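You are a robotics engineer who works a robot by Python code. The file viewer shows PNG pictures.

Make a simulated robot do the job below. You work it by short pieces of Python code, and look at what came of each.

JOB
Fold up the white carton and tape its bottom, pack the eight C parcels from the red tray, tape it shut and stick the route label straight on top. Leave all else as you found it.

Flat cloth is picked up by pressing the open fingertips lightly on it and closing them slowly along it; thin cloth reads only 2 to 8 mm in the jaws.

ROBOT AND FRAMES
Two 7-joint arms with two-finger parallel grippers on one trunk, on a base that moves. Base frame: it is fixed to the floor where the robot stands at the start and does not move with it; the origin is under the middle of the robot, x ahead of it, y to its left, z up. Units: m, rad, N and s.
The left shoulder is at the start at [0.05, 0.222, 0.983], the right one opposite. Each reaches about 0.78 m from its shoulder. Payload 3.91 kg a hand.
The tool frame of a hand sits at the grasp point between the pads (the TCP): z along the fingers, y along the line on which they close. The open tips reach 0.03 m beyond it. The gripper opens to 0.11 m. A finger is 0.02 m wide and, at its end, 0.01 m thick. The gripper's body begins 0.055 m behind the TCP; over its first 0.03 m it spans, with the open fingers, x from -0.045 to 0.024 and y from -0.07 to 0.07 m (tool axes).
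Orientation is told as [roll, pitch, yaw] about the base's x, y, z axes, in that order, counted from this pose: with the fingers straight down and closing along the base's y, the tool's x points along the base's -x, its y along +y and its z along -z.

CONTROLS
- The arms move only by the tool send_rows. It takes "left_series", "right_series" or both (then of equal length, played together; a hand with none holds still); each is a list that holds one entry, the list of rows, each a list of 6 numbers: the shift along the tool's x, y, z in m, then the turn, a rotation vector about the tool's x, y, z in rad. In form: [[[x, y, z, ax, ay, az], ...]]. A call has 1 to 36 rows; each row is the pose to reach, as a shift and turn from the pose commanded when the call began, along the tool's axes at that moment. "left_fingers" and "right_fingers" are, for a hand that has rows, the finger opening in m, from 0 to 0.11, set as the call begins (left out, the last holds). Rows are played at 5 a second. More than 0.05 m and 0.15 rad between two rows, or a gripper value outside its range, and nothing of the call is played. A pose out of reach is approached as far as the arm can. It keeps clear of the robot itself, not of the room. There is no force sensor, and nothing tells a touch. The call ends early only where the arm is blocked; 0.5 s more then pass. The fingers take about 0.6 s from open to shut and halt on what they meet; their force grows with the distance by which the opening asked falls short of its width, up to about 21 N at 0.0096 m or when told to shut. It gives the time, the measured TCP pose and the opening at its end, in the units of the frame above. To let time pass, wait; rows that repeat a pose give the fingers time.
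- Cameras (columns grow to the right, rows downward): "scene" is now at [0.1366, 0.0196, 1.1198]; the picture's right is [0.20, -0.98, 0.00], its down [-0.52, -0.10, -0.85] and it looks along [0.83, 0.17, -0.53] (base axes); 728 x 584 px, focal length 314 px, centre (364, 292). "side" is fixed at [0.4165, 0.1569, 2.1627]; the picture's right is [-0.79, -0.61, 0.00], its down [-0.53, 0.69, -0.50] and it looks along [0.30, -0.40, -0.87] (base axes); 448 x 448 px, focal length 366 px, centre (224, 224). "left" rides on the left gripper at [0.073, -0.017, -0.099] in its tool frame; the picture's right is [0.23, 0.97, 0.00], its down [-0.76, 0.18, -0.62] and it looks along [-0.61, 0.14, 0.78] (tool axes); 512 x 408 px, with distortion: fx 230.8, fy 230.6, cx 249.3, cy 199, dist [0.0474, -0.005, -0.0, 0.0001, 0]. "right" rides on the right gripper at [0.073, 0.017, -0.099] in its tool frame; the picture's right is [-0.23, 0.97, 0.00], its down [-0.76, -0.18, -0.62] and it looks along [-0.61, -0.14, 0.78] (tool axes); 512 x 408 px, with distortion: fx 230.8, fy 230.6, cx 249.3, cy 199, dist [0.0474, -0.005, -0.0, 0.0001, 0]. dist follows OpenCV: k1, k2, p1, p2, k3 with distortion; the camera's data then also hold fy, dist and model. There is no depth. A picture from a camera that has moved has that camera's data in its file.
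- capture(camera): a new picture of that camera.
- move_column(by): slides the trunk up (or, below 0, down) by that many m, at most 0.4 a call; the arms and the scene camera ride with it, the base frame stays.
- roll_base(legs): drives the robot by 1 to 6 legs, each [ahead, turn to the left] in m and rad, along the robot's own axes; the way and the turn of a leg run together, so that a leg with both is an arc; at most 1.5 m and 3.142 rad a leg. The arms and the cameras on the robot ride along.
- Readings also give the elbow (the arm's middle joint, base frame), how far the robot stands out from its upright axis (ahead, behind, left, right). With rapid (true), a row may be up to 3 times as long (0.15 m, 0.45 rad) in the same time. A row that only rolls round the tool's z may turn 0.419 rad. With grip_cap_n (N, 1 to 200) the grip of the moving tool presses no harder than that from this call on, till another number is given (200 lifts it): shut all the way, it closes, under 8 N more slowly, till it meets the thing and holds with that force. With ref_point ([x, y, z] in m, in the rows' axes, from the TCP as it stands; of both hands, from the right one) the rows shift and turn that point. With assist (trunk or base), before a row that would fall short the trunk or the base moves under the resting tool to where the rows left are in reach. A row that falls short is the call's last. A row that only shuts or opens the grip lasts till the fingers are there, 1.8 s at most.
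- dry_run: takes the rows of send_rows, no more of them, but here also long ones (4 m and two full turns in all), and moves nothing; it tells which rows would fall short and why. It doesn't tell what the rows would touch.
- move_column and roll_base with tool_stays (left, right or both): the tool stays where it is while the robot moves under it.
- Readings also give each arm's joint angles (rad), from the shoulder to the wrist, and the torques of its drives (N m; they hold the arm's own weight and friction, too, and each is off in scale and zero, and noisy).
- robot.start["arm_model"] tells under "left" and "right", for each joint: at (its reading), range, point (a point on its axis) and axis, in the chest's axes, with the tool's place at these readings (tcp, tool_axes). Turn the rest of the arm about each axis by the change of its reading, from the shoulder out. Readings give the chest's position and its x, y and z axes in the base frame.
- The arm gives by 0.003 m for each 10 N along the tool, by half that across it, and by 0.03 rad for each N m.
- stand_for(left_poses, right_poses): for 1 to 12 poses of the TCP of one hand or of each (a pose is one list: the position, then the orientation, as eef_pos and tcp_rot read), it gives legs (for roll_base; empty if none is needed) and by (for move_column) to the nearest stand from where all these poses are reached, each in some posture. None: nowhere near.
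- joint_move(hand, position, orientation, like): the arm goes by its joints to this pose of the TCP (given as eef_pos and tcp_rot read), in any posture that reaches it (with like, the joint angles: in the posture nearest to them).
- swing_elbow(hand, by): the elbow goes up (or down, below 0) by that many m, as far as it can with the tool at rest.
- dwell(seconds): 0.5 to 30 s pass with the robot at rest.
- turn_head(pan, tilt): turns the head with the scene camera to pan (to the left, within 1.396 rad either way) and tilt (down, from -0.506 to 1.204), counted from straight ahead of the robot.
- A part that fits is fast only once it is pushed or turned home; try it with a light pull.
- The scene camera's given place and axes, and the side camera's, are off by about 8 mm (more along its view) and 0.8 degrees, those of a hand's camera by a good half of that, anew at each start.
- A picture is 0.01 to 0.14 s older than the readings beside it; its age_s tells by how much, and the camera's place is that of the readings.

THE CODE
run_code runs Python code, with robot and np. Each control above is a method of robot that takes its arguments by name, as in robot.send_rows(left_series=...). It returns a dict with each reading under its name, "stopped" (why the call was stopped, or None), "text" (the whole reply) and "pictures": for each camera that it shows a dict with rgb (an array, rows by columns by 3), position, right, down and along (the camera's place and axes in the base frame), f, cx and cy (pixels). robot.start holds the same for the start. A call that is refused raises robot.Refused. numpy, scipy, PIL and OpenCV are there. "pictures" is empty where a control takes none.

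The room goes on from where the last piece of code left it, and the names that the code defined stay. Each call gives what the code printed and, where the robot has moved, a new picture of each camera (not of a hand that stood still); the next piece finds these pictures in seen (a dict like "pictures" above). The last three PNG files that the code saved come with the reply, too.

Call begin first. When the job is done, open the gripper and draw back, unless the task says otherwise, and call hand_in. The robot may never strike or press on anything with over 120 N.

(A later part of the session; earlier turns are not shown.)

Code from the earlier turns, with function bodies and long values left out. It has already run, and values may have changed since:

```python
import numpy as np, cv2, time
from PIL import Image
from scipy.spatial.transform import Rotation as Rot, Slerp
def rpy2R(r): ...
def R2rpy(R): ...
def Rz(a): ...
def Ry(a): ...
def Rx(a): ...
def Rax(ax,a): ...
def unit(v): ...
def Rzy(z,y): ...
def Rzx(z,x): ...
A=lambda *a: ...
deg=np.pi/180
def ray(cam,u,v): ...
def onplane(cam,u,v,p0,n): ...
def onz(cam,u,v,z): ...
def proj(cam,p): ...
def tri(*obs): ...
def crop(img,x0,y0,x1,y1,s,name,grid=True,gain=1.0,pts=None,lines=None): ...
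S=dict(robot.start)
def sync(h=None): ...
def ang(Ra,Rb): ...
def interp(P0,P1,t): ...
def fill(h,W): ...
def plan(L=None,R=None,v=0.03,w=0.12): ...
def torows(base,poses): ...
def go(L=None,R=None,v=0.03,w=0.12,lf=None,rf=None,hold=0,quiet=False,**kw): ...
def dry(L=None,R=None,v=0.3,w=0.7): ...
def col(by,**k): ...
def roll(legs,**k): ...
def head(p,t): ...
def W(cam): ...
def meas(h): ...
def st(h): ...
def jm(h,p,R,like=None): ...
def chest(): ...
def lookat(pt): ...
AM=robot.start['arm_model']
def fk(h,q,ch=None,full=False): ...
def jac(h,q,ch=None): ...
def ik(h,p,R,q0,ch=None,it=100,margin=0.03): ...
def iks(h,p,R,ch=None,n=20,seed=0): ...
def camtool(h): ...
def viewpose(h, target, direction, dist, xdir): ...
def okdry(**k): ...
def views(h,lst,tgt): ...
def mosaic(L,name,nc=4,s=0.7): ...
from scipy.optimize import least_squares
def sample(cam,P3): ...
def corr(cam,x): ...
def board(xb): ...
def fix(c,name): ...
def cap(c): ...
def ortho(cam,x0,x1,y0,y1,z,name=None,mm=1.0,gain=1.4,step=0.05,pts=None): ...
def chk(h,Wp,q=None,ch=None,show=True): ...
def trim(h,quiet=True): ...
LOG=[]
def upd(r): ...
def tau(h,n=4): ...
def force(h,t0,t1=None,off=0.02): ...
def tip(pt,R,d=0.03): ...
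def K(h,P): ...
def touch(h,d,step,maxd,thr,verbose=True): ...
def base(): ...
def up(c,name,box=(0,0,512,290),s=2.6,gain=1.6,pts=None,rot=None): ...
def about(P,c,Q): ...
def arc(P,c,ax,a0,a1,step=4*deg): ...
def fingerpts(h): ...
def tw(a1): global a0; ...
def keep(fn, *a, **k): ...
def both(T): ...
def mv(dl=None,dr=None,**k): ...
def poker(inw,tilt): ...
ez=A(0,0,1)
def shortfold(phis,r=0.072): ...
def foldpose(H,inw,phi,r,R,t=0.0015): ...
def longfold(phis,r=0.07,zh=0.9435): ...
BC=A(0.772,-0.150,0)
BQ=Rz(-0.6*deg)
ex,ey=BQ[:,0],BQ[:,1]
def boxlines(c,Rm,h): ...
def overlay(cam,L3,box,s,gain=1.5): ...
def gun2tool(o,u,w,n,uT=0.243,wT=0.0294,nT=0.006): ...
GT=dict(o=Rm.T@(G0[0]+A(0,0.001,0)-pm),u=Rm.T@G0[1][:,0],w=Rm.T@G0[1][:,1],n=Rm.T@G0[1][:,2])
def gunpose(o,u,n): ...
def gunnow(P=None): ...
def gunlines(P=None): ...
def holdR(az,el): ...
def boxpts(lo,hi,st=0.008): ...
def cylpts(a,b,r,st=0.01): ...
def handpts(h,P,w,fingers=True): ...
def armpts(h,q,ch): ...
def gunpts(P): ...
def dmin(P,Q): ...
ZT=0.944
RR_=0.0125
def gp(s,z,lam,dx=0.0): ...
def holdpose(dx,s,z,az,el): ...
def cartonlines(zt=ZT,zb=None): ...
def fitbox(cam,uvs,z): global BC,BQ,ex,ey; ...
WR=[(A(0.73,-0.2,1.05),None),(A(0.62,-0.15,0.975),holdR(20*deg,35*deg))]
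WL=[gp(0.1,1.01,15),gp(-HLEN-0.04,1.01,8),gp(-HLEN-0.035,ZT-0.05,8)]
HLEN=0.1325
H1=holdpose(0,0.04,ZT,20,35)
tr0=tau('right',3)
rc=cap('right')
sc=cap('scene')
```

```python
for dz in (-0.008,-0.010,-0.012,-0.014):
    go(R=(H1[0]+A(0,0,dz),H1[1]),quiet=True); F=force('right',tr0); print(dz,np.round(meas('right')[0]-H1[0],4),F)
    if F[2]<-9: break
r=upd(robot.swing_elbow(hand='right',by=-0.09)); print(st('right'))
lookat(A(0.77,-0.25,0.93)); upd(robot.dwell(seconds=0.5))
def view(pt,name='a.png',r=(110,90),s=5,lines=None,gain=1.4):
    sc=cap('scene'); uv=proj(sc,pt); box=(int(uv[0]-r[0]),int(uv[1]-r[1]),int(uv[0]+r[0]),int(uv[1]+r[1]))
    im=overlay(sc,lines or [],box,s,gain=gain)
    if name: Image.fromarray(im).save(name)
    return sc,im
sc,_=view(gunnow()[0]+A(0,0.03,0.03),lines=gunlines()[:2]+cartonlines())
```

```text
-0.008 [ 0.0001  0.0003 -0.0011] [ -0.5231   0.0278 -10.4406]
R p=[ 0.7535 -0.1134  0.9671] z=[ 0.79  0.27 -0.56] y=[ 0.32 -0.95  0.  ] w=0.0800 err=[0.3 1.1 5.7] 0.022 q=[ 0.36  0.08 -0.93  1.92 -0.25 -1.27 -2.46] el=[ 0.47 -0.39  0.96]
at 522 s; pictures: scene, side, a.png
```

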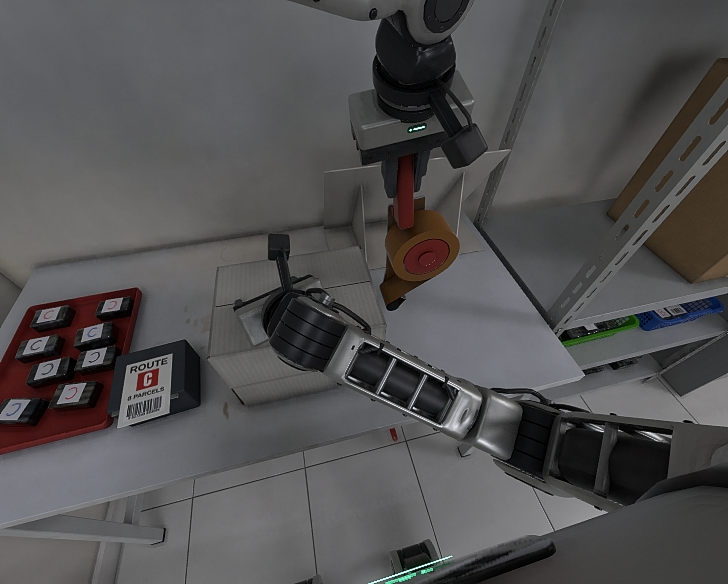

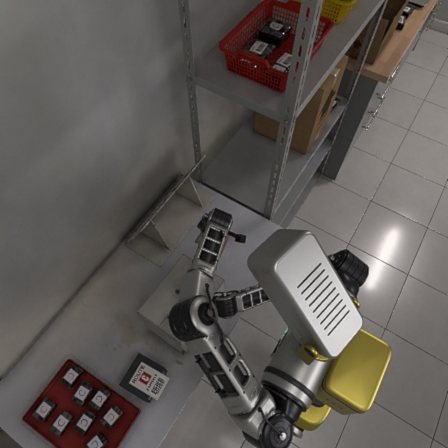

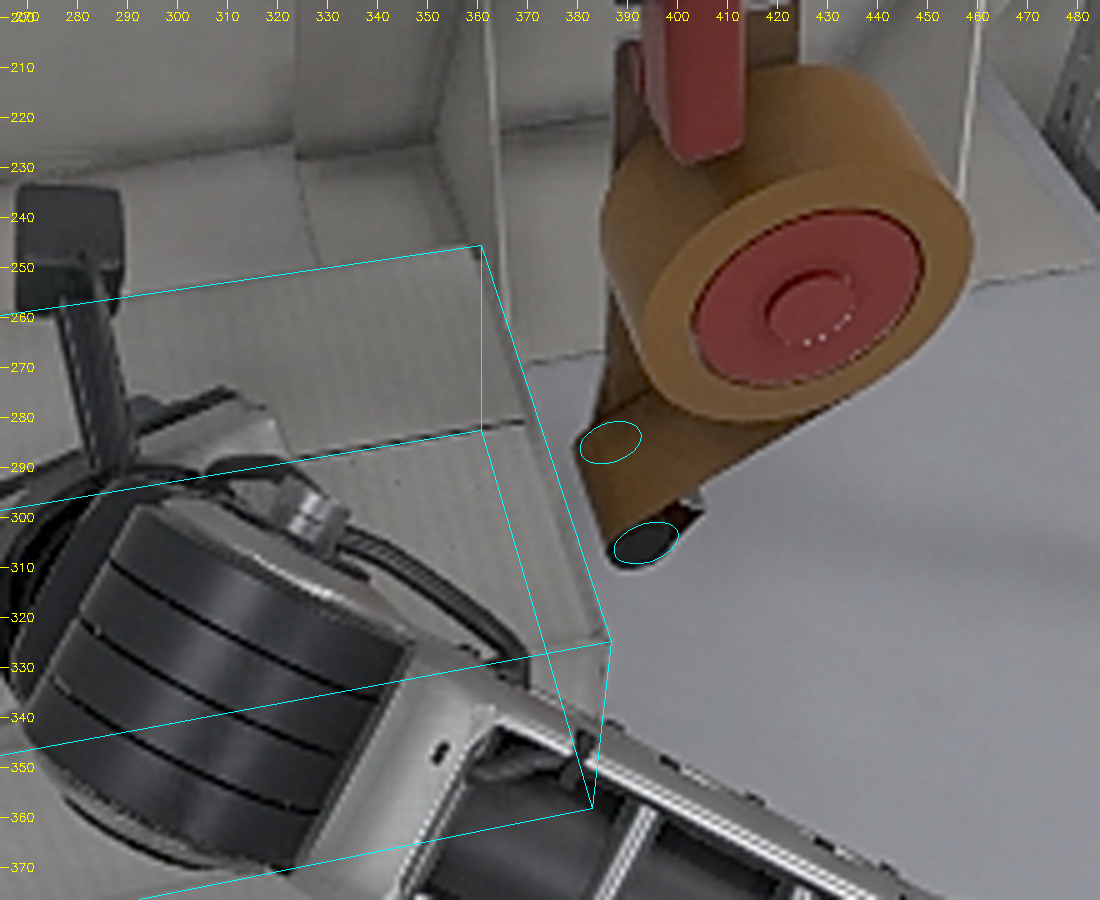

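```python
def gforce(t0,t1=None):
    t1=np.array(S['left_joint torques']) if t1 is None else t1
    p,R,J,_=jac('left',S['left_joint angles']); r_=R@GT['o']
    Jv=J[:3]+np.cross(J[3:].T,r_).T; w=1/A(0.4,0.4,0.2,0.2,0.07,0.07,0.07)
    F=np.linalg.lstsq(Jv.T*w[:,None],(t1-t0)*w,rcond=None)[0]; return np.round(BQ.T@F,1)
# gravity regressors: first moments of each link
def greg(h,q):
    m=AM[h]; Rr=np.eye(3); t=np.zeros(3); pts=[]; axs=[]; Rs=[]
    for i in range(7):
        p=np.array(m['point'][i]); a=unit(m['axis'][i]); pts.append(Rr@p+t); axs.append(Rr@a)
        Q=Rot.from_rotvec(a*(q[i]-m['at'][i])).as_matrix(); t=t+Rr@(p-Q@p); Rr=Rr@Q; Rs.append(Rr)
    Y=np.zeros((7,28))
    for j in range(7):
        k=np.cross(ez,axs[j])*9.81   # torque = k . (m r)
        for i in range(j,7):
            Y[j,4*i]=k@(pts[i]-pts[j]); Y[j,4*i+1:4*i+4]=k@Rs[i]
    return Y
GS=[]
def gsample(n=2): t=tau('left',n); GS.append((np.array(S['left_joint angles']),t)); return t
for s,z in [(-HLEN-0.028,ZT-0.05),(-HLEN-0.028,ZT-0.02),(-HLEN-0.025,ZT+0.025),(-HLEN+0.01,ZT+0.03),(-HLEN+0.045,ZT+0.03),(-HLEN+0.0,ZT+0.032),(-HLEN-0.028,ZT+0.025),(-HLEN-0.028,ZT-0.055)]:
    go(L=gp(s,z,8),v=0.01,quiet=True); print(np.round(gunnow()[0],4),np.round(gsample(),2))
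```

```text
[ 0.7676 -0.3091  0.8951] [14.47  3.86  5.06 -5.4  -0.42  0.7  -0.01]
[ 0.7669 -0.3088  0.9259] [14.14  4.28  4.76 -5.58 -0.46  0.76 -0.02]
[ 0.7674 -0.3058  0.9711] [13.92  4.81  4.85 -5.62 -0.44  0.75 -0.02]
[ 0.768  -0.271   0.9761] [14.08  3.43  4.94 -5.72 -0.42  0.76 -0.02]
[ 0.7663 -0.2365  0.9745] [14.08  2.78  5.29 -5.59 -0.42  0.76 -0.03]
[ 0.7659 -0.2824  0.9774] [14.28  4.22  4.86 -5.64 -0.44  0.75 -0.02]
[ 0.7669 -0.3094  0.9701] [14.46  4.76  4.53 -5.56 -0.41  0.78 -0.  ]
[ 0.7669 -0.3097  0.8894] [14.71  4.37  4.96 -5.34 -0.44  0.71 -0.04]
at 540 s; pictures: scene, left, side
```

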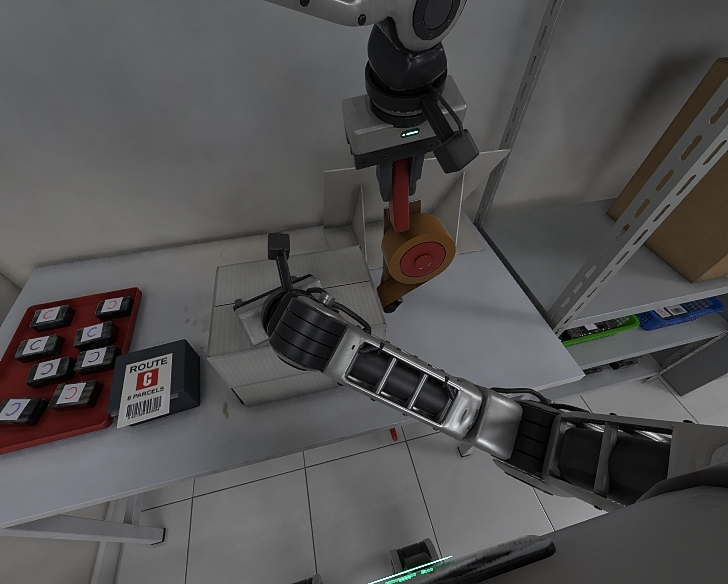

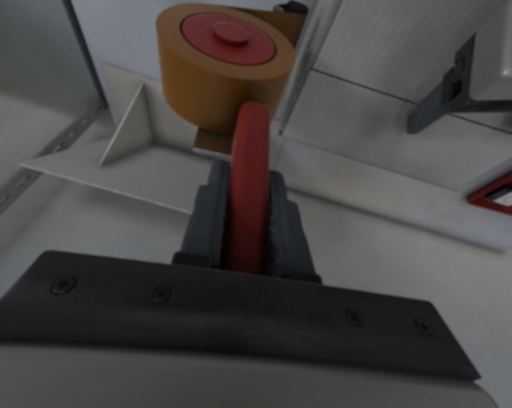

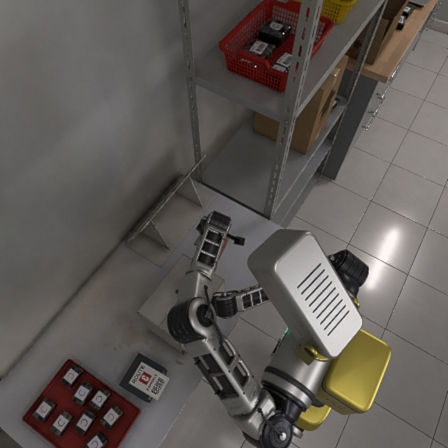

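```python
def fitgrav(h,sel,gunflag):
    E=[l for l in LOG if sel(l['time_s'])]
    Q=np.array([l[h+'_joint angles'] for l in E]); T=np.array([l[h+'_joint torques'] for l in E]); G=np.array([gunflag(l['time_s']) for l in E],float)
    # merge repeated poses
    key={}; 
    for i,q in enumerate(Q): key.setdefault(tuple(np.round(q/0.04).astype(int))+(G[i],),[]).append(i)
    I=list(key.values()); Q=np.array([Q[i].mean(0) for i in I]); T=np.array([np.median(T[i],0) for i in I]); G=np.array([G[i[0]] for i in I])
    Y=np.array([greg(h,q) for q in Q]); Y=np.concatenate([Y,Y[:,:,24:28]*G[:,None,None]],2)
    sg=A(0.35,0.35,0.2,0.2,0.06,0.06,0.04)
    def res(z): return np.r_[(((Y@z[:32])*(1+z[32:39])+z[39:46]-T)/sg).ravel(),z[:32]/np.tile([3,0.3,0.3,0.3],8),z[32:39]/0.05,z[39:46]/0.4]
    z=least_squares(res,np.zeros(46),loss='linear').x; z=least_squares(res,z,loss='cauchy').x
    r=res(z)[:Y.shape[0]*7].reshape(-1,7)*sg; print(h,len(Q),np.median(np.abs(r),0),'gun',z[28:32],'scale',z[32:39]); return z
GUNHELD=True
ZG={'left':fitgrav('left',lambda t:not(231<t<259 or 441<t<445 or 340<t<393),lambda t:t>=445),'right':fitgrav('right',lambda t:t>180 and not(240<t<262 or 340<t<393 or t>512),lambda t:False)}
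def gtau(h,q=None):
    q=S[h+'_joint angles'] if q is None else q; z=ZG[h]; Y=greg(h,q); t=Y@z[:28]
    if h=='left' and GUNHELD: t=t+Y[:,24:28]@z[28:32]
    return t*(1+z[32:39])+z[39:46]
BIAS={'left':np.mean([t-gtau('left',q) for q,t in GS],0),'right':np.zeros(7)}
print(np.array([t-gtau('left',q) for q,t in GS]))
def F_(h,n=0,r=None):
    t1=tau(h,n) if n else np.array(S[h+'_joint torques'])
    p,R,J,_=jac(h,S[h+'_joint angles']); r_=R@(r if r is not None else (GT['o'] if (h=='left' and GUNHELD) else A(0,0,0.028)))
    Jv=J[:3]+np.cross(J[3:].T,r_).T; w=1/A(0.4,0.4,0.2,0.2,0.07,0.07,0.07)
    return np.round(np.linalg.lstsq(Jv.T*w[:,None],(t1-gtau(h)-BIAS[h])/(1+ZG[h][32:39])*w,rcond=None)[0],1)
print(F_('left',2),F_('right',2))
```

```text
left 67 [0.2137 0.223  0.092  0.0999 0.0258 0.0266 0.0143] gun [ 0.4272 -0.0153 -0.0063 -0.1118] scale [ 0.0701 -0.0519  0.0165 -0.1023 -0.0212  0.0267 -0.0014]
right 60 [0.213  0.2701 0.1107 0.1273 0.0379 0.0531 0.0282] gun [-0.  0. -0. -0.] scale [ 0.0212 -0.0379 -0.0047  0.0706  0.0055 -0.0277  0.0002]
[[-0.0624 -0.2796  0.0574 -0.0318  0.0332 -0.0041  0.01  ]
 [-0.2449 -0.1579 -0.1149 -0.0346 -0.0173  0.0314 -0.0049]
 [-0.296   0.1551  0.0767 -0.0203 -0.0039 -0.0051 -0.0049]
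 [-0.1571 -0.5265 -0.1269 -0.1141  0.0019  0.0041  0.0053]
 [-0.0787 -0.3302 -0.1301 -0.0968  0.003   0.0008 -0.0099]
 [ 0.0802  0.039  -0.1326 -0.0397 -0.0095 -0.0074  0.0001]
 [ 0.2267  0.0782 -0.2442  0.001   0.024   0.0197  0.0152]
 [ 0.2148  0.2007  0.0081  0.0647  0.0074  0.0006 -0.0148]]
[-0.1 -0.  -0. ] [-0.1  0.3 -9.9]
at 542 s; pictures: scene, side
```

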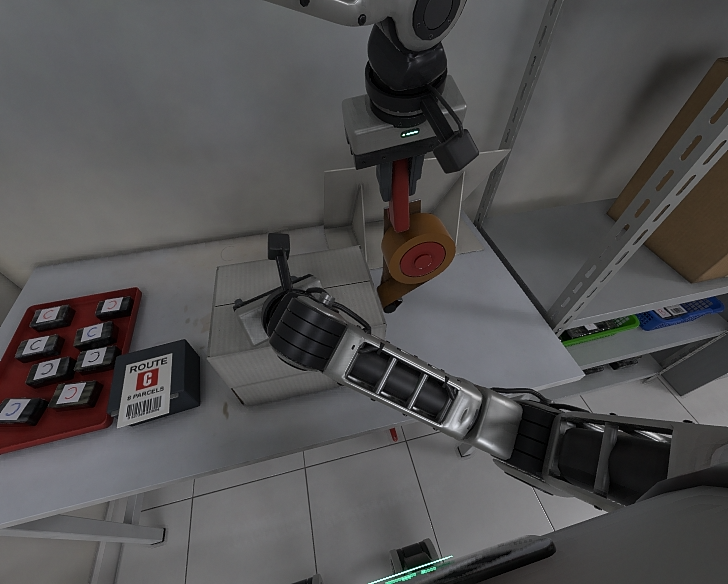

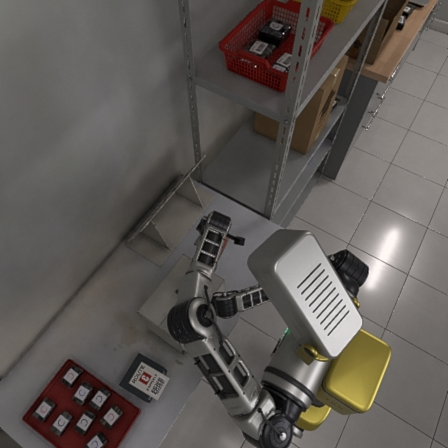

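```python
import inspect
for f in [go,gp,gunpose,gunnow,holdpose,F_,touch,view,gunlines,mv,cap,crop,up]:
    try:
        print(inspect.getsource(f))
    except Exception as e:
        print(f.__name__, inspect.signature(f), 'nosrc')
print(BC,ex,ey,ZT,HLEN,RR_)
st('left');st('right')
print(F_('left'),F_('right'))
```

```text
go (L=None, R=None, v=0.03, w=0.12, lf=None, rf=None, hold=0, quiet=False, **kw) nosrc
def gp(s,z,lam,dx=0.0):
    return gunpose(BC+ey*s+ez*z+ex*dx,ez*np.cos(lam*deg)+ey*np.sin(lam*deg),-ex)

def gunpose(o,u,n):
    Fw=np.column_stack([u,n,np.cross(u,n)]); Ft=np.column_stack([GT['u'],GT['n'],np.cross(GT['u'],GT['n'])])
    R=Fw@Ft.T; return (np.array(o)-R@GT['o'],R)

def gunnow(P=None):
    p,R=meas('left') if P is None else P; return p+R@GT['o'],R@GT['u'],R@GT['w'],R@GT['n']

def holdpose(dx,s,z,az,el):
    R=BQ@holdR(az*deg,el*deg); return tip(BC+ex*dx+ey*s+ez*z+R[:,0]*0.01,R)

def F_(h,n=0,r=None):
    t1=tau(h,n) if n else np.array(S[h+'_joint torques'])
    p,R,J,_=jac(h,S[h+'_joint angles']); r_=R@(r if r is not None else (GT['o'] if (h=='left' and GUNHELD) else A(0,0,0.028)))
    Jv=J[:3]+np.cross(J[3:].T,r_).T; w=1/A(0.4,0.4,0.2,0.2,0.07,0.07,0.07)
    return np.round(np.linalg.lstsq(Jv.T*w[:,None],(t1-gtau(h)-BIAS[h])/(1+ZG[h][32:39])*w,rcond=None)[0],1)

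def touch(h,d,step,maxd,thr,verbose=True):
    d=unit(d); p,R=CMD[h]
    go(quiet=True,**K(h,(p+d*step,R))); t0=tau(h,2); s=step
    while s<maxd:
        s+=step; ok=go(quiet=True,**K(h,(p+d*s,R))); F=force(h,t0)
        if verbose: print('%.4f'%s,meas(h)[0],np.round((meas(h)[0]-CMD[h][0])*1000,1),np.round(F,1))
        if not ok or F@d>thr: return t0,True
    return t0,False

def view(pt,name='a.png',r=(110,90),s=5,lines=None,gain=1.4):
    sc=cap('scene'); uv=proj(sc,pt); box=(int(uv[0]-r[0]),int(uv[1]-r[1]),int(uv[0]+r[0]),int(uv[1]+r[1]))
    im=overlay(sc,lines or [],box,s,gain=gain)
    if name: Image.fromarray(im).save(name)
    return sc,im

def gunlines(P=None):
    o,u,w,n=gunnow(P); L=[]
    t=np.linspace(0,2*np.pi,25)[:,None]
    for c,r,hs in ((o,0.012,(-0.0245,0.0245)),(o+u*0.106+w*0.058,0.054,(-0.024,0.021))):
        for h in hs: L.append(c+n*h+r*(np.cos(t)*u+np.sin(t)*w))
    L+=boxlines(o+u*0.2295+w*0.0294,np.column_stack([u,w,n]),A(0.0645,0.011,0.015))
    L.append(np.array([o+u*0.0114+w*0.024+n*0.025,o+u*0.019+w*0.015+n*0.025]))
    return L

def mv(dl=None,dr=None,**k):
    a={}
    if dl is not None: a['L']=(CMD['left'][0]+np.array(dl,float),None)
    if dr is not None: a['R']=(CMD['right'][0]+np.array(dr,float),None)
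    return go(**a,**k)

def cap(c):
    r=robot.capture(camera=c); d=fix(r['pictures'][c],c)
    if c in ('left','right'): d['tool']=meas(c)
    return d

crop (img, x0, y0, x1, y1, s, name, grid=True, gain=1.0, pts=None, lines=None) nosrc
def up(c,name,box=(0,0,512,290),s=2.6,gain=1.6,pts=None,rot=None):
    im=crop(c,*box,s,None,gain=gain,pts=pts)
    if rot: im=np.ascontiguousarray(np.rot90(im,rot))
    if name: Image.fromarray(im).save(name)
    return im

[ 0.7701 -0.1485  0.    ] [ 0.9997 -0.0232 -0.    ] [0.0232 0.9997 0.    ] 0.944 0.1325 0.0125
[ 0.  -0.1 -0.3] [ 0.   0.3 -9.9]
at 542 s; pictures: none, as the robot has not moved
```

```python
print(st('left')); print(st('right'))
sc,im=view(BC+ez*0.93-ey*0.03,'a.png',r=(170,120),s=3.5,lines=None)
l=cap('left'); r=cap('right')
up(l,'b.png',box=(0,0,512,408),s=2); up(r,'c.png',box=(0,0,512,408),s=2)
print(gunnow())
```

```text
L p=[ 0.7609 -0.3061  1.136 ] z=[ 0.31 -0.14 -0.94] y=[ 0.02  0.99 -0.14] w=0.0218 err=[-0.1 -0.8  0.8] 0.002 q=[ 2.15 -0.21 -2.02  1.28  2.02 -1.05  1.36] el=[ 0.6  -0.02  1.38]
R p=[ 0.7534 -0.1135  0.9671] z=[ 0.79  0.27 -0.56] y=[ 0.32 -0.95  0.  ] w=0.0800 err=[0.2 1.  5.7] 0.022 q=[ 0.36  0.08 -0.93  1.92 -0.25 -1.27 -2.47] el=[ 0.47 -0.39  0.96]
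(array([ 0.7668, -0.3096,  0.8898]), array([0.0014, 0.1384, 0.9904]), array([-0.0226, -0.9901,  0.1384]), array([-0.9997,  0.0226, -0.0018]))
at 542 s; pictures: a.png, b.png, c.png
```

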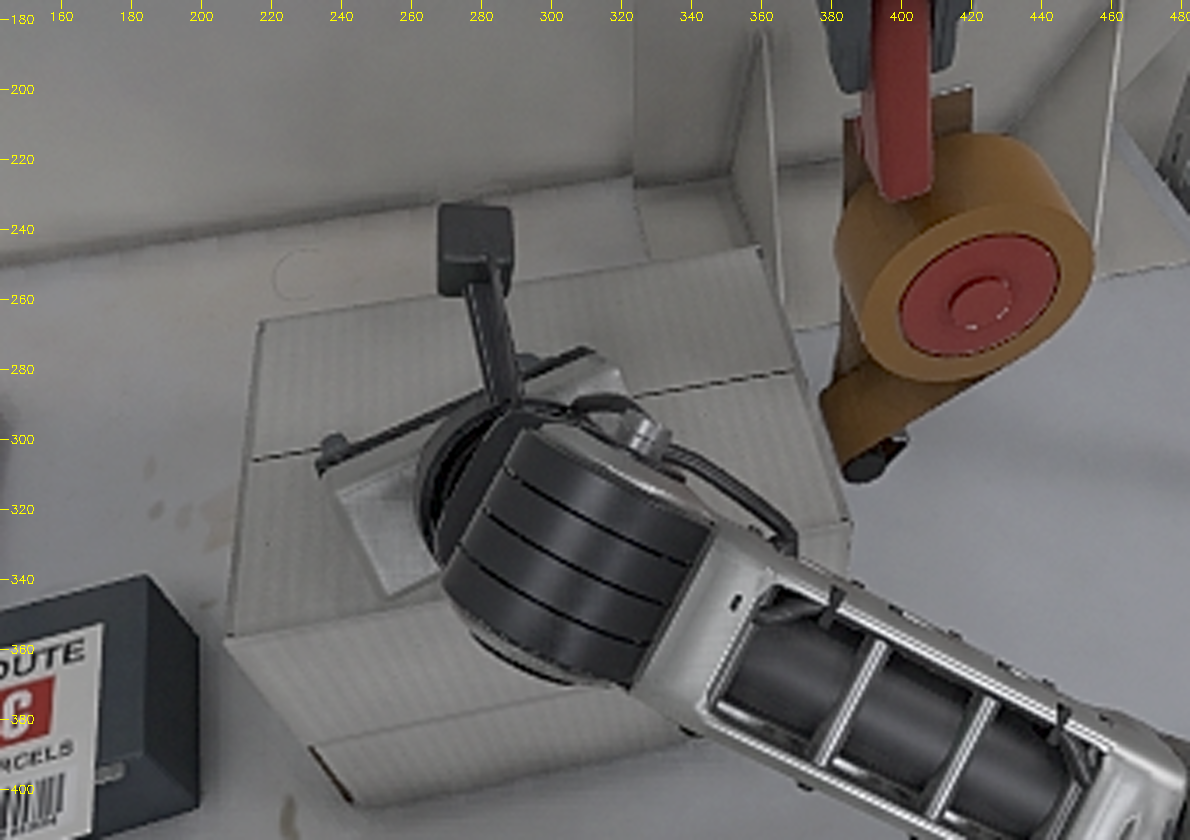

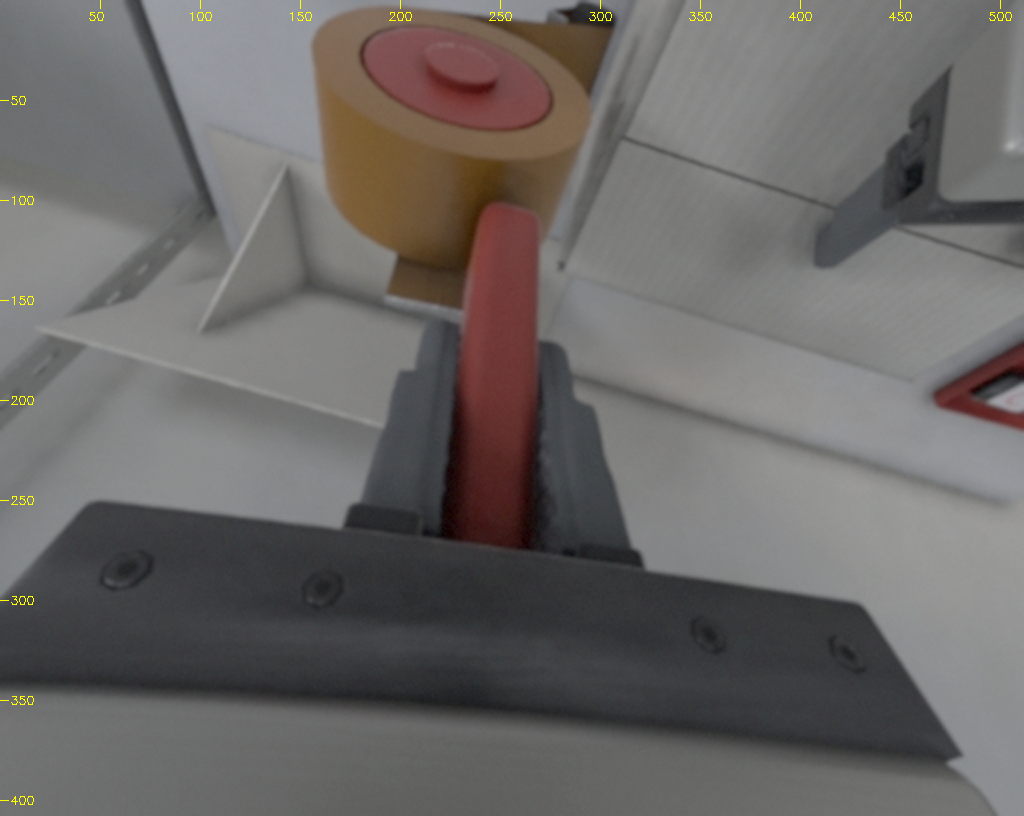

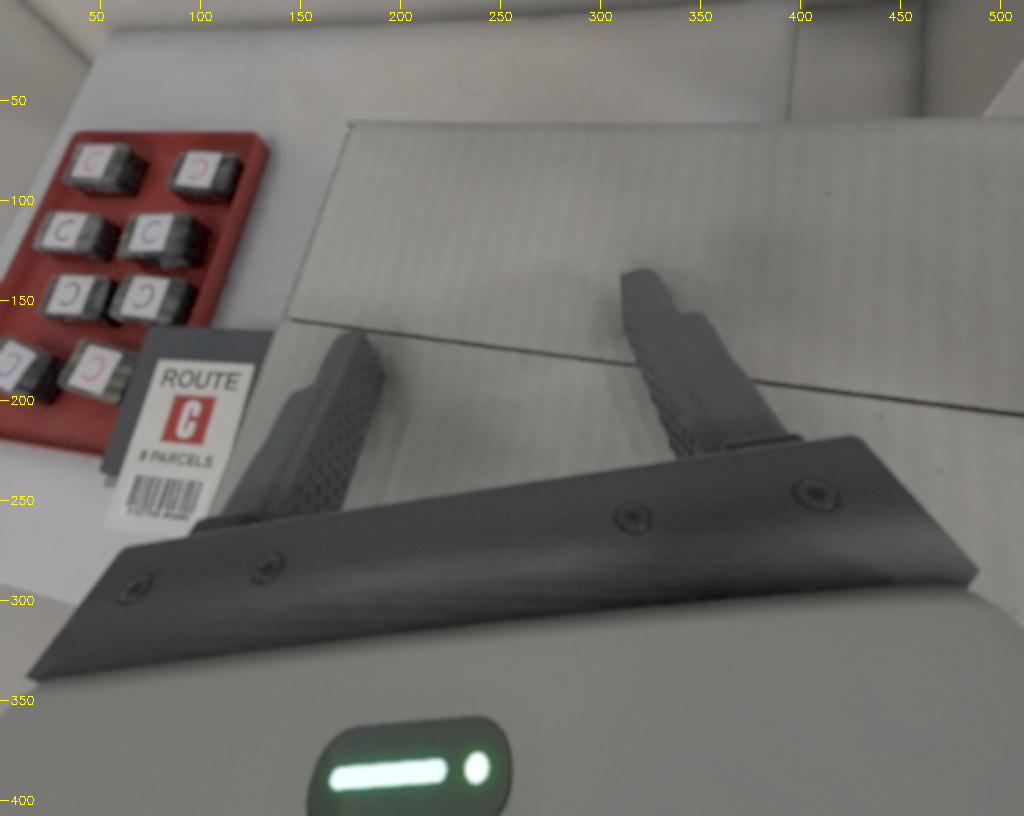

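```python
def gs():
    o=gunnow()[0]-BC; return np.round([o@ex,o@ey,o[2]],4)
GS=dict(s=-HLEN-0.028,z=ZT-0.055,lam=8,dx=0.0)
def gg(quiet=True,v=0.02,**k):
    GS.update(k); ok=go(L=gp(GS['s'],GS['z'],GS['lam'],GS['dx']),quiet=quiet,v=v); return ok
for s in np.arange(-HLEN-0.020,-HLEN+0.002,0.002):
    gg(s=s); F=F_('left',2)
    print(round(s+HLEN+RR_,4),gs(),F,F_('right'))
    if F[1]>3.5: break
```

```text
-0.0075 [ 0.0005 -0.1529  0.8908] [-0.   0.   0.2] [  0.1   0.4 -10. ]
-0.0055 [ 0.     -0.1505  0.8907] [ 0. -0. -0.] [  0.1   0.3 -10. ]
-0.0035 [ 0.0001 -0.1489  0.8893] [ 0.   0.  -0.2] [ 0.1  0.2 -9.9]
-0.0015 [ 0.0003 -0.1482  0.8892] [ 0.1  0.4 -0.5] [-0.1  0.2 -9.8]
0.0005 [ 0.0004 -0.1487  0.8899] [ 0.1  1.8 -0.3] [ 0.2  0.3 -9.9]
0.0025 [-0.001  -0.1479  0.8907] [ 0.1  2.6 -0. ] [ 0.2  0.3 -9.9]
0.0045 [-0.0008 -0.1475  0.8902] [-0.2  3.3  0.2] [-0.3  0.2 -9.6]
0.0065 [ 0.001  -0.1472  0.8923] [0.2 4.  0.1] [ 0.   0.2 -9.9]
at 554 s; pictures: scene, left, side
```

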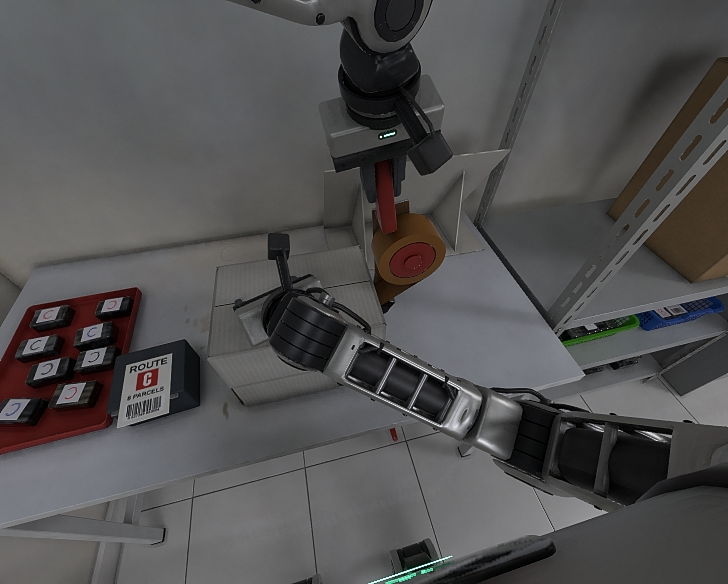

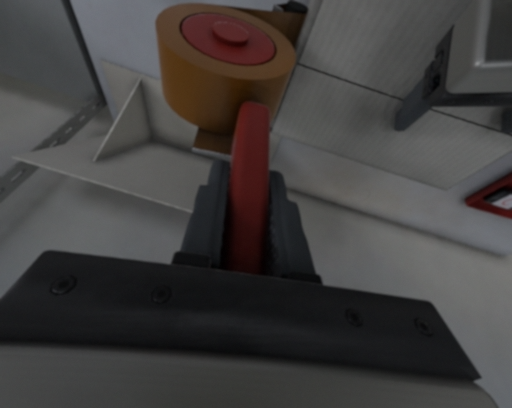

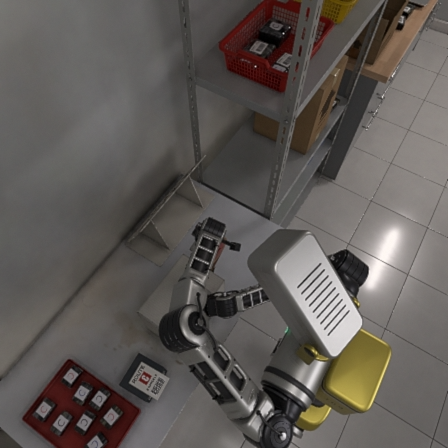

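```python
o,u,w,n=gunnow()
sc,im=view(o+ez*0.04,'a.png',r=(55,60),s=9,lines=None,gain=1.8)
l=cap('left'); up(l,'b.png',box=(220,0,380,130),s=7,gain=1.8)
print(GT)
sc,im=view(o+ez*0.04,'c.png',r=(55,60),s=9,lines=gunlines()+cartonlines(ZT),gain=1.8)
```

```text
{'o': array([0.071 , 0.0314, 0.2337]), 'u': array([-0.3125, -0.0027, -0.9499]), 'w': array([ 0.0026, -1.    ,  0.002 ]), 'n': array([ 0.9499,  0.0019, -0.3125])}
at 554 s; pictures: a.png, b.png, c.png
```

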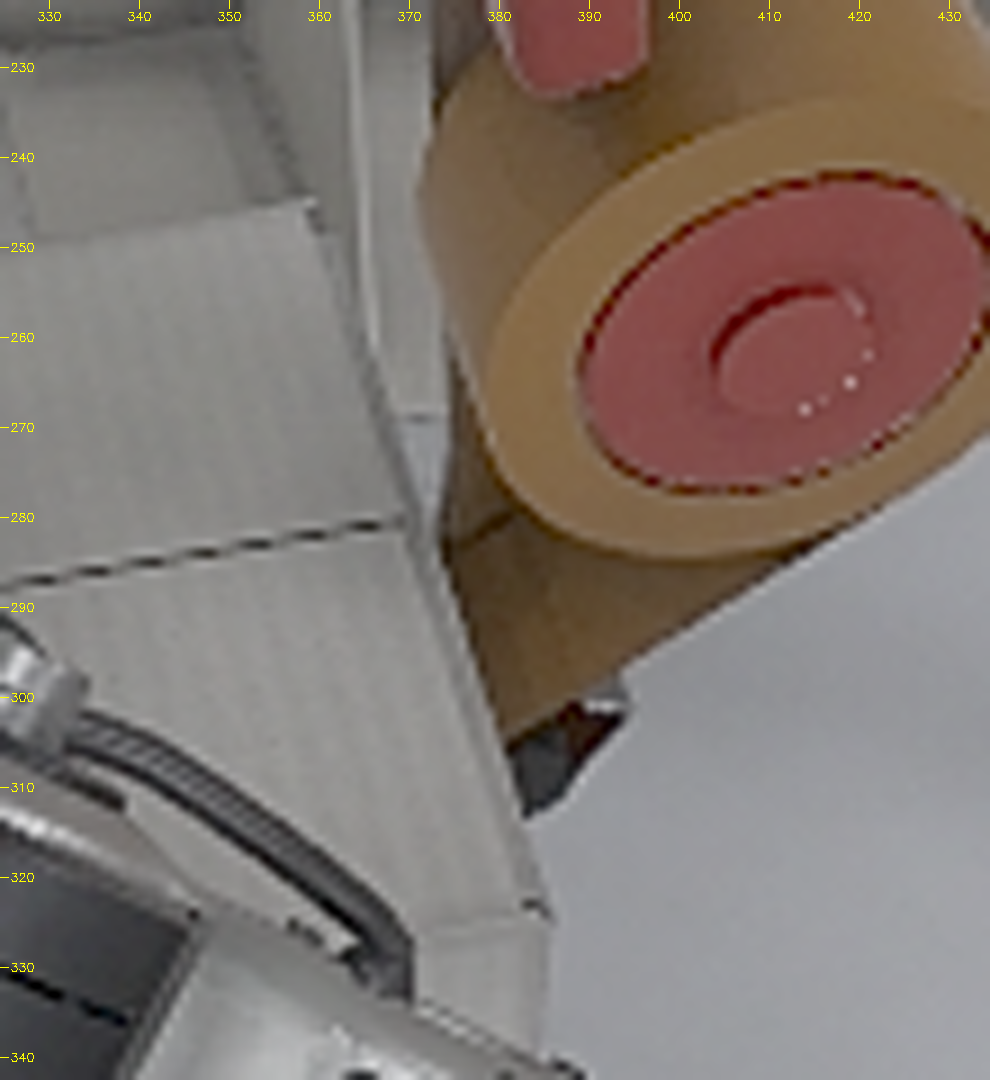

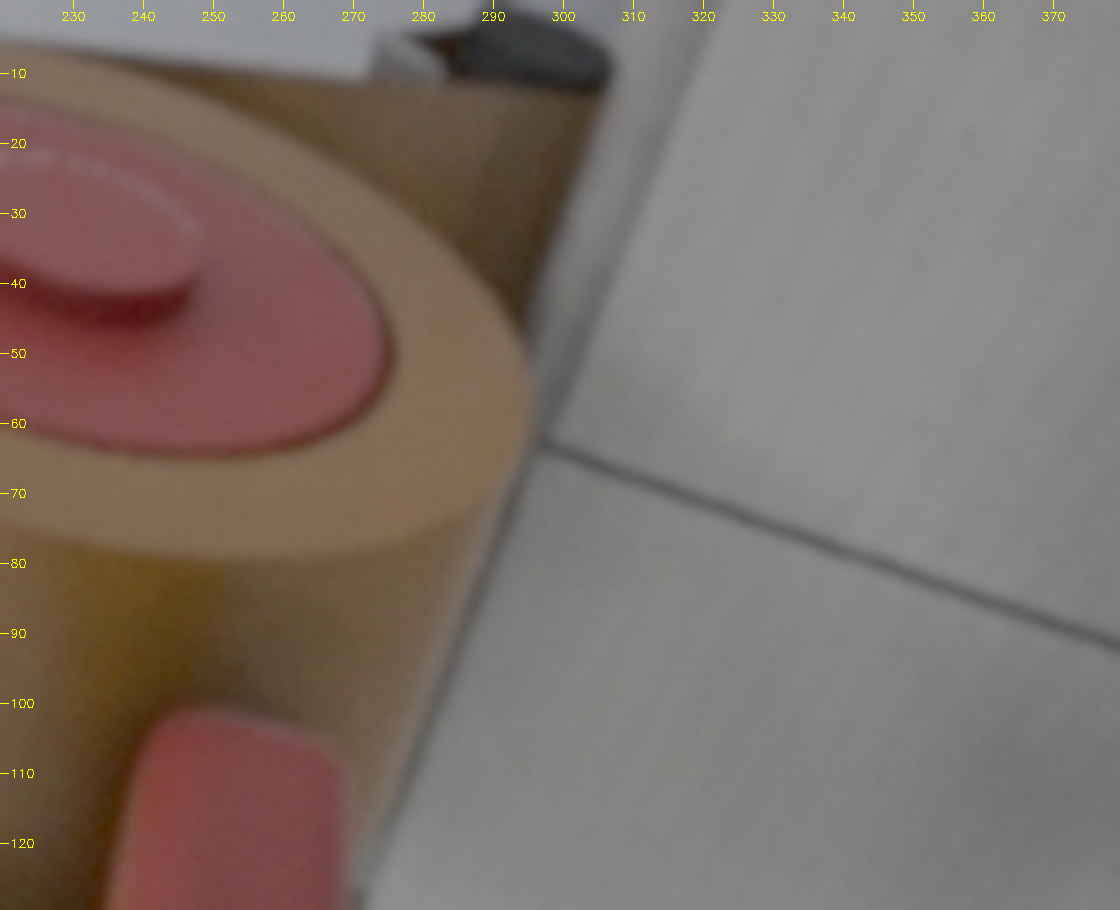

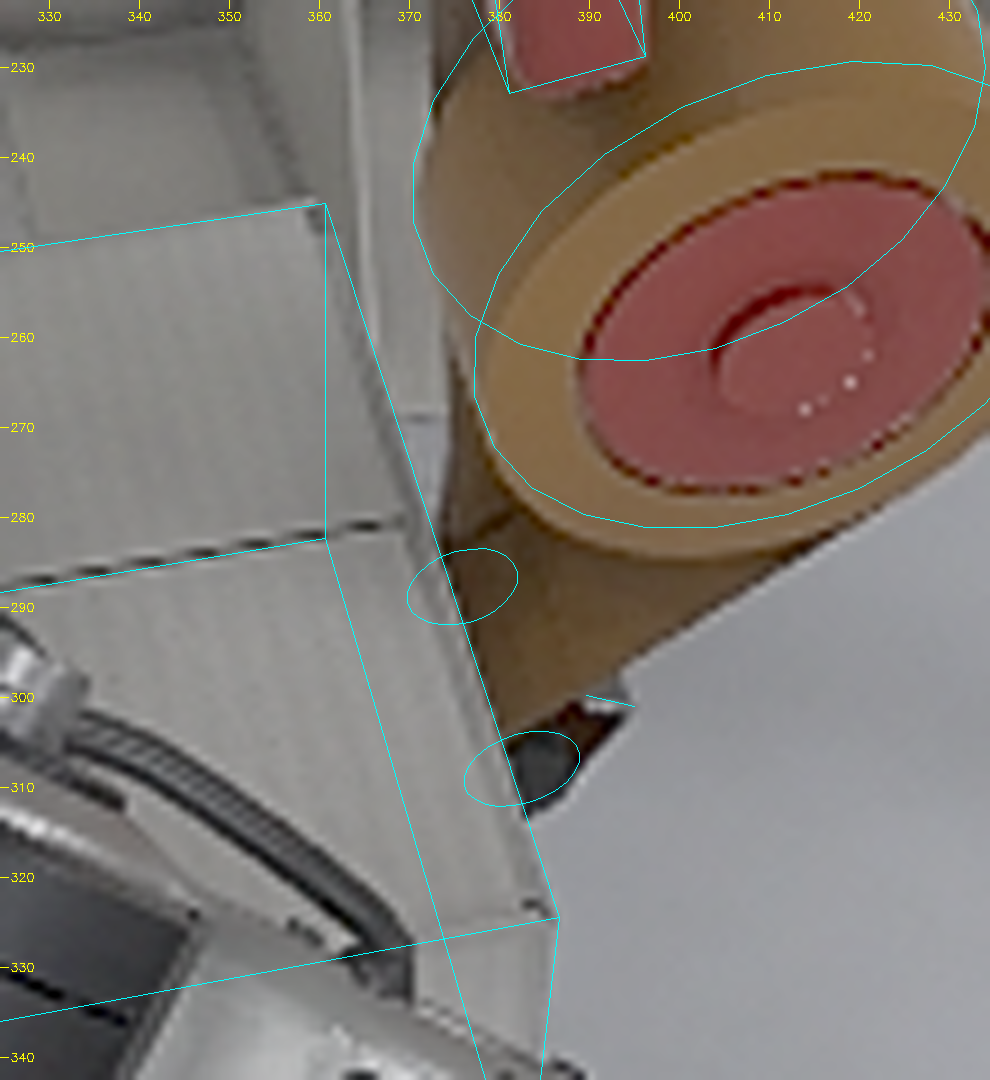

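```python
for z in np.arange(ZT-0.050,ZT-0.009,0.005):
    ok=gg(z=z,v=0.01); F=F_('left',2)
    print(round(z-ZT,4),gs(),F,F_('right'),ok)
l=cap('left'); up(l,'b.png',box=(220,0,380,130),s=7,gain=1.8)
o,u,w,n=gunnow()
sc,im=view(o+ez*0.0,'a.png',r=(55,60),s=9,lines=None,gain=1.8)
```

```text
-0.05 [-0.0007 -0.1474  0.8965] [0.1 4.1 0.5] [  0.4   0.5 -10.2] True
-0.045 [-0.0004 -0.1476  0.9011] [0.2 4.3 0.4] [  0.5   0.3 -10.2] True
-0.04 [-0.0009 -0.1458  0.9059] [0.3 4.3 0.1] [ 0.1  0.2 -9.9] True
-0.035 [ 0.0019 -0.1476  0.9104] [0.1 4.2 0.4] [  0.5   0.2 -10.2] True
-0.03 [-0.0002 -0.1463  0.9163] [0.1 4.3 0.4] [ 0.1  0.1 -9.8] True
-0.025 [-0.     -0.1465  0.921 ] [-0.   4.4  0.8] [  0.4   0.2 -10.1] True
-0.02 [ 0.0002 -0.1447  0.9252] [0.1 3.3 0.1] [ 0.1  0.1 -9.8] True
-0.015 [ 0.0001 -0.1443  0.9301] [0.1 3.4 0.2] [  0.5   0.2 -10.2] True
-0.01 [-0.0005 -0.1442  0.9356] [0.  3.3 0.6] [-0.1  0.  -9.9] True
at 568 s; pictures: scene, left, side, b.png, a.png
```

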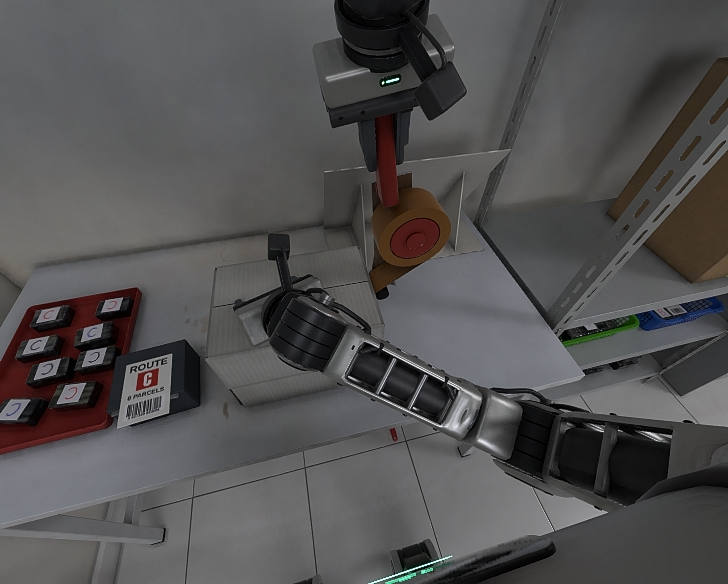

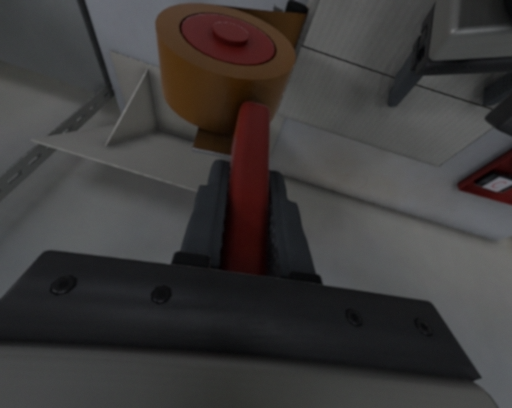

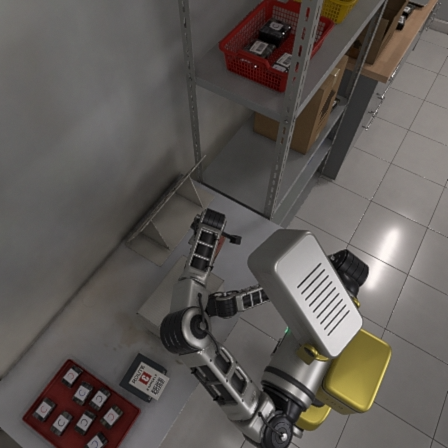

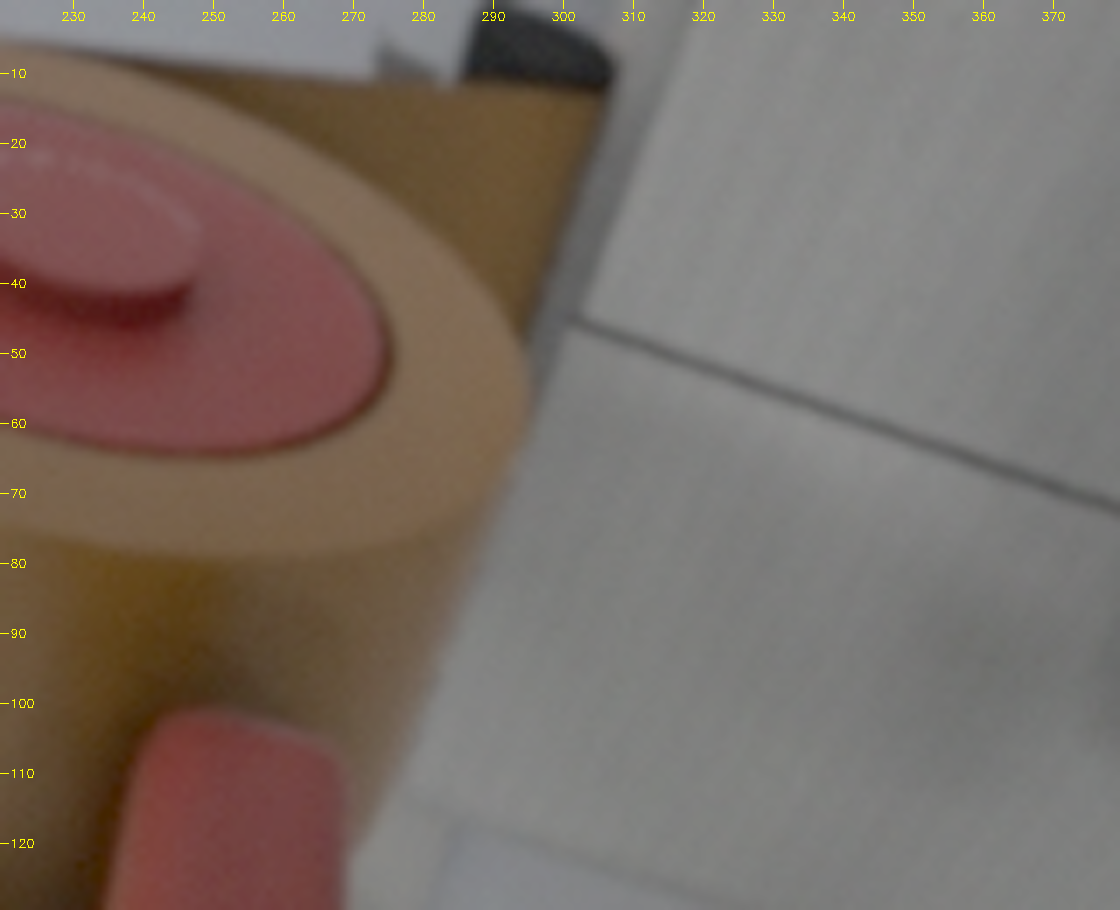

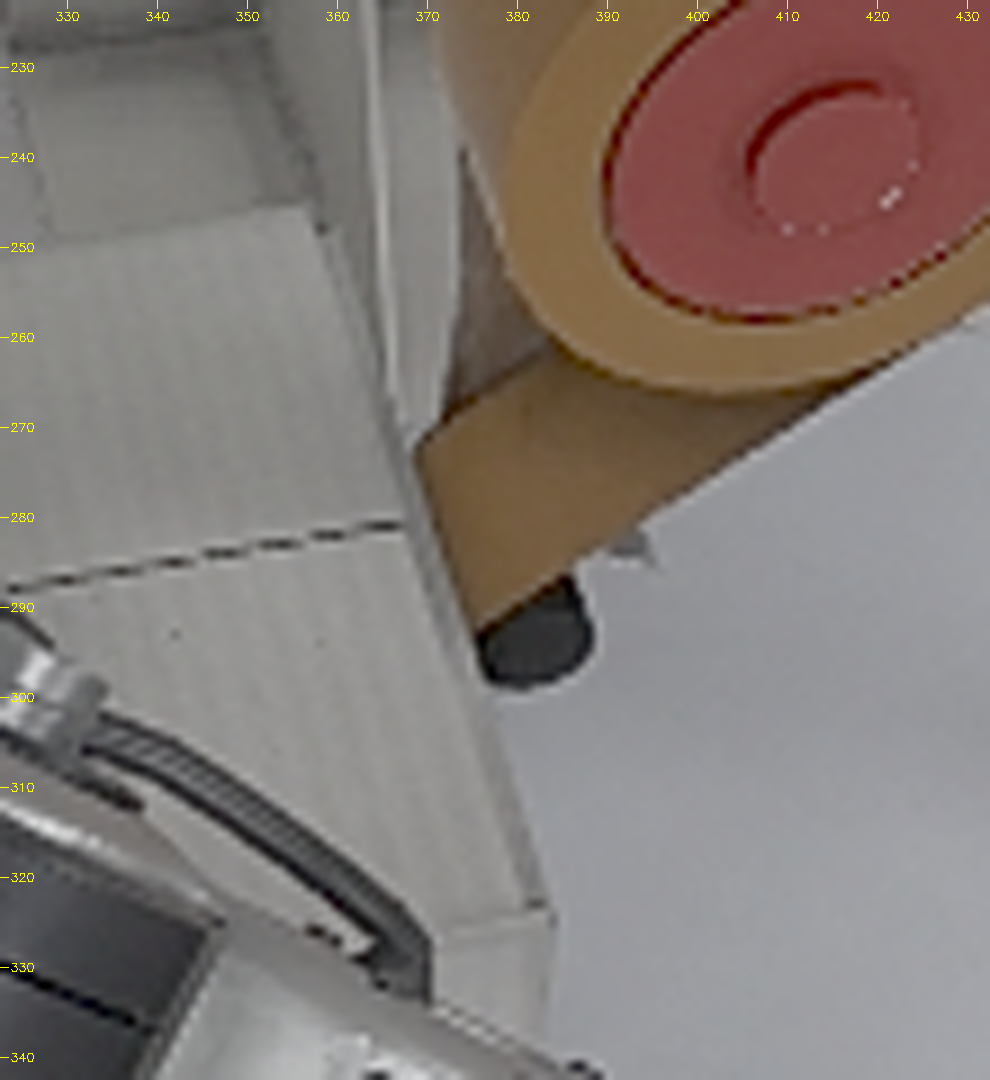

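```python
sc_,zc_=-0.131,0.943
gg(z=0.940,s=-0.1395,v=0.01); print(gs(),F_('left',2),F_('right'))
for ph in (10,25,40,55,70,85):
    c,s_=np.cos(ph*deg),np.sin(ph*deg)
    ok=gg(s=sc_-RR_*c+0.004*c,z=zc_+RR_*s_-0.0005*s_,v=0.01); F=F_('left',2)
    print(ph,round(GS['s'],4),round(GS['z'],4),gs(),F,F_('right'),ok)
    if np.linalg.norm(F)>9: break
o,u,w,n=gunnow()
sc,im=view(o+ez*0.0,'a.png',r=(55,60),s=9,lines=None,gain=1.8)
```

```text
[ 0.0004 -0.1443  0.9409] [ 0.1  2.5 -0.3] [ 0.1  0.2 -9.9]
10 -0.1394 0.9451 [ 0.0002 -0.1415  0.9475] [-0.   1.4 -2. ] [ 0.2  0.3 -9.8] True
25 -0.1387 0.9481 [-0.0001 -0.1386  0.9494] [ 0.   0.7 -1. ] [  0.2   0.4 -10. ] True
40 -0.1375 0.9507 [-0.0016 -0.1372  0.9519] [ 0.  -0.1 -0.4] [ 0.1  0.2 -9.8] True
55 -0.1359 0.9528 [-0.0006 -0.1353  0.9543] [-0. -0.  0.] [ 0.1  0.2 -9.8] True
70 -0.1339 0.9543 [-0.0011 -0.134   0.9556] [-0.1 -0.   0. ] [ 0.2  0.2 -9.9] True
85 -0.1317 0.955 [-0.0001 -0.1327  0.9574] [ 0.1 -0.  -0.1] [ 0.   0.1 -9.9] True
at 579 s; pictures: scene, left, side, a.png
```

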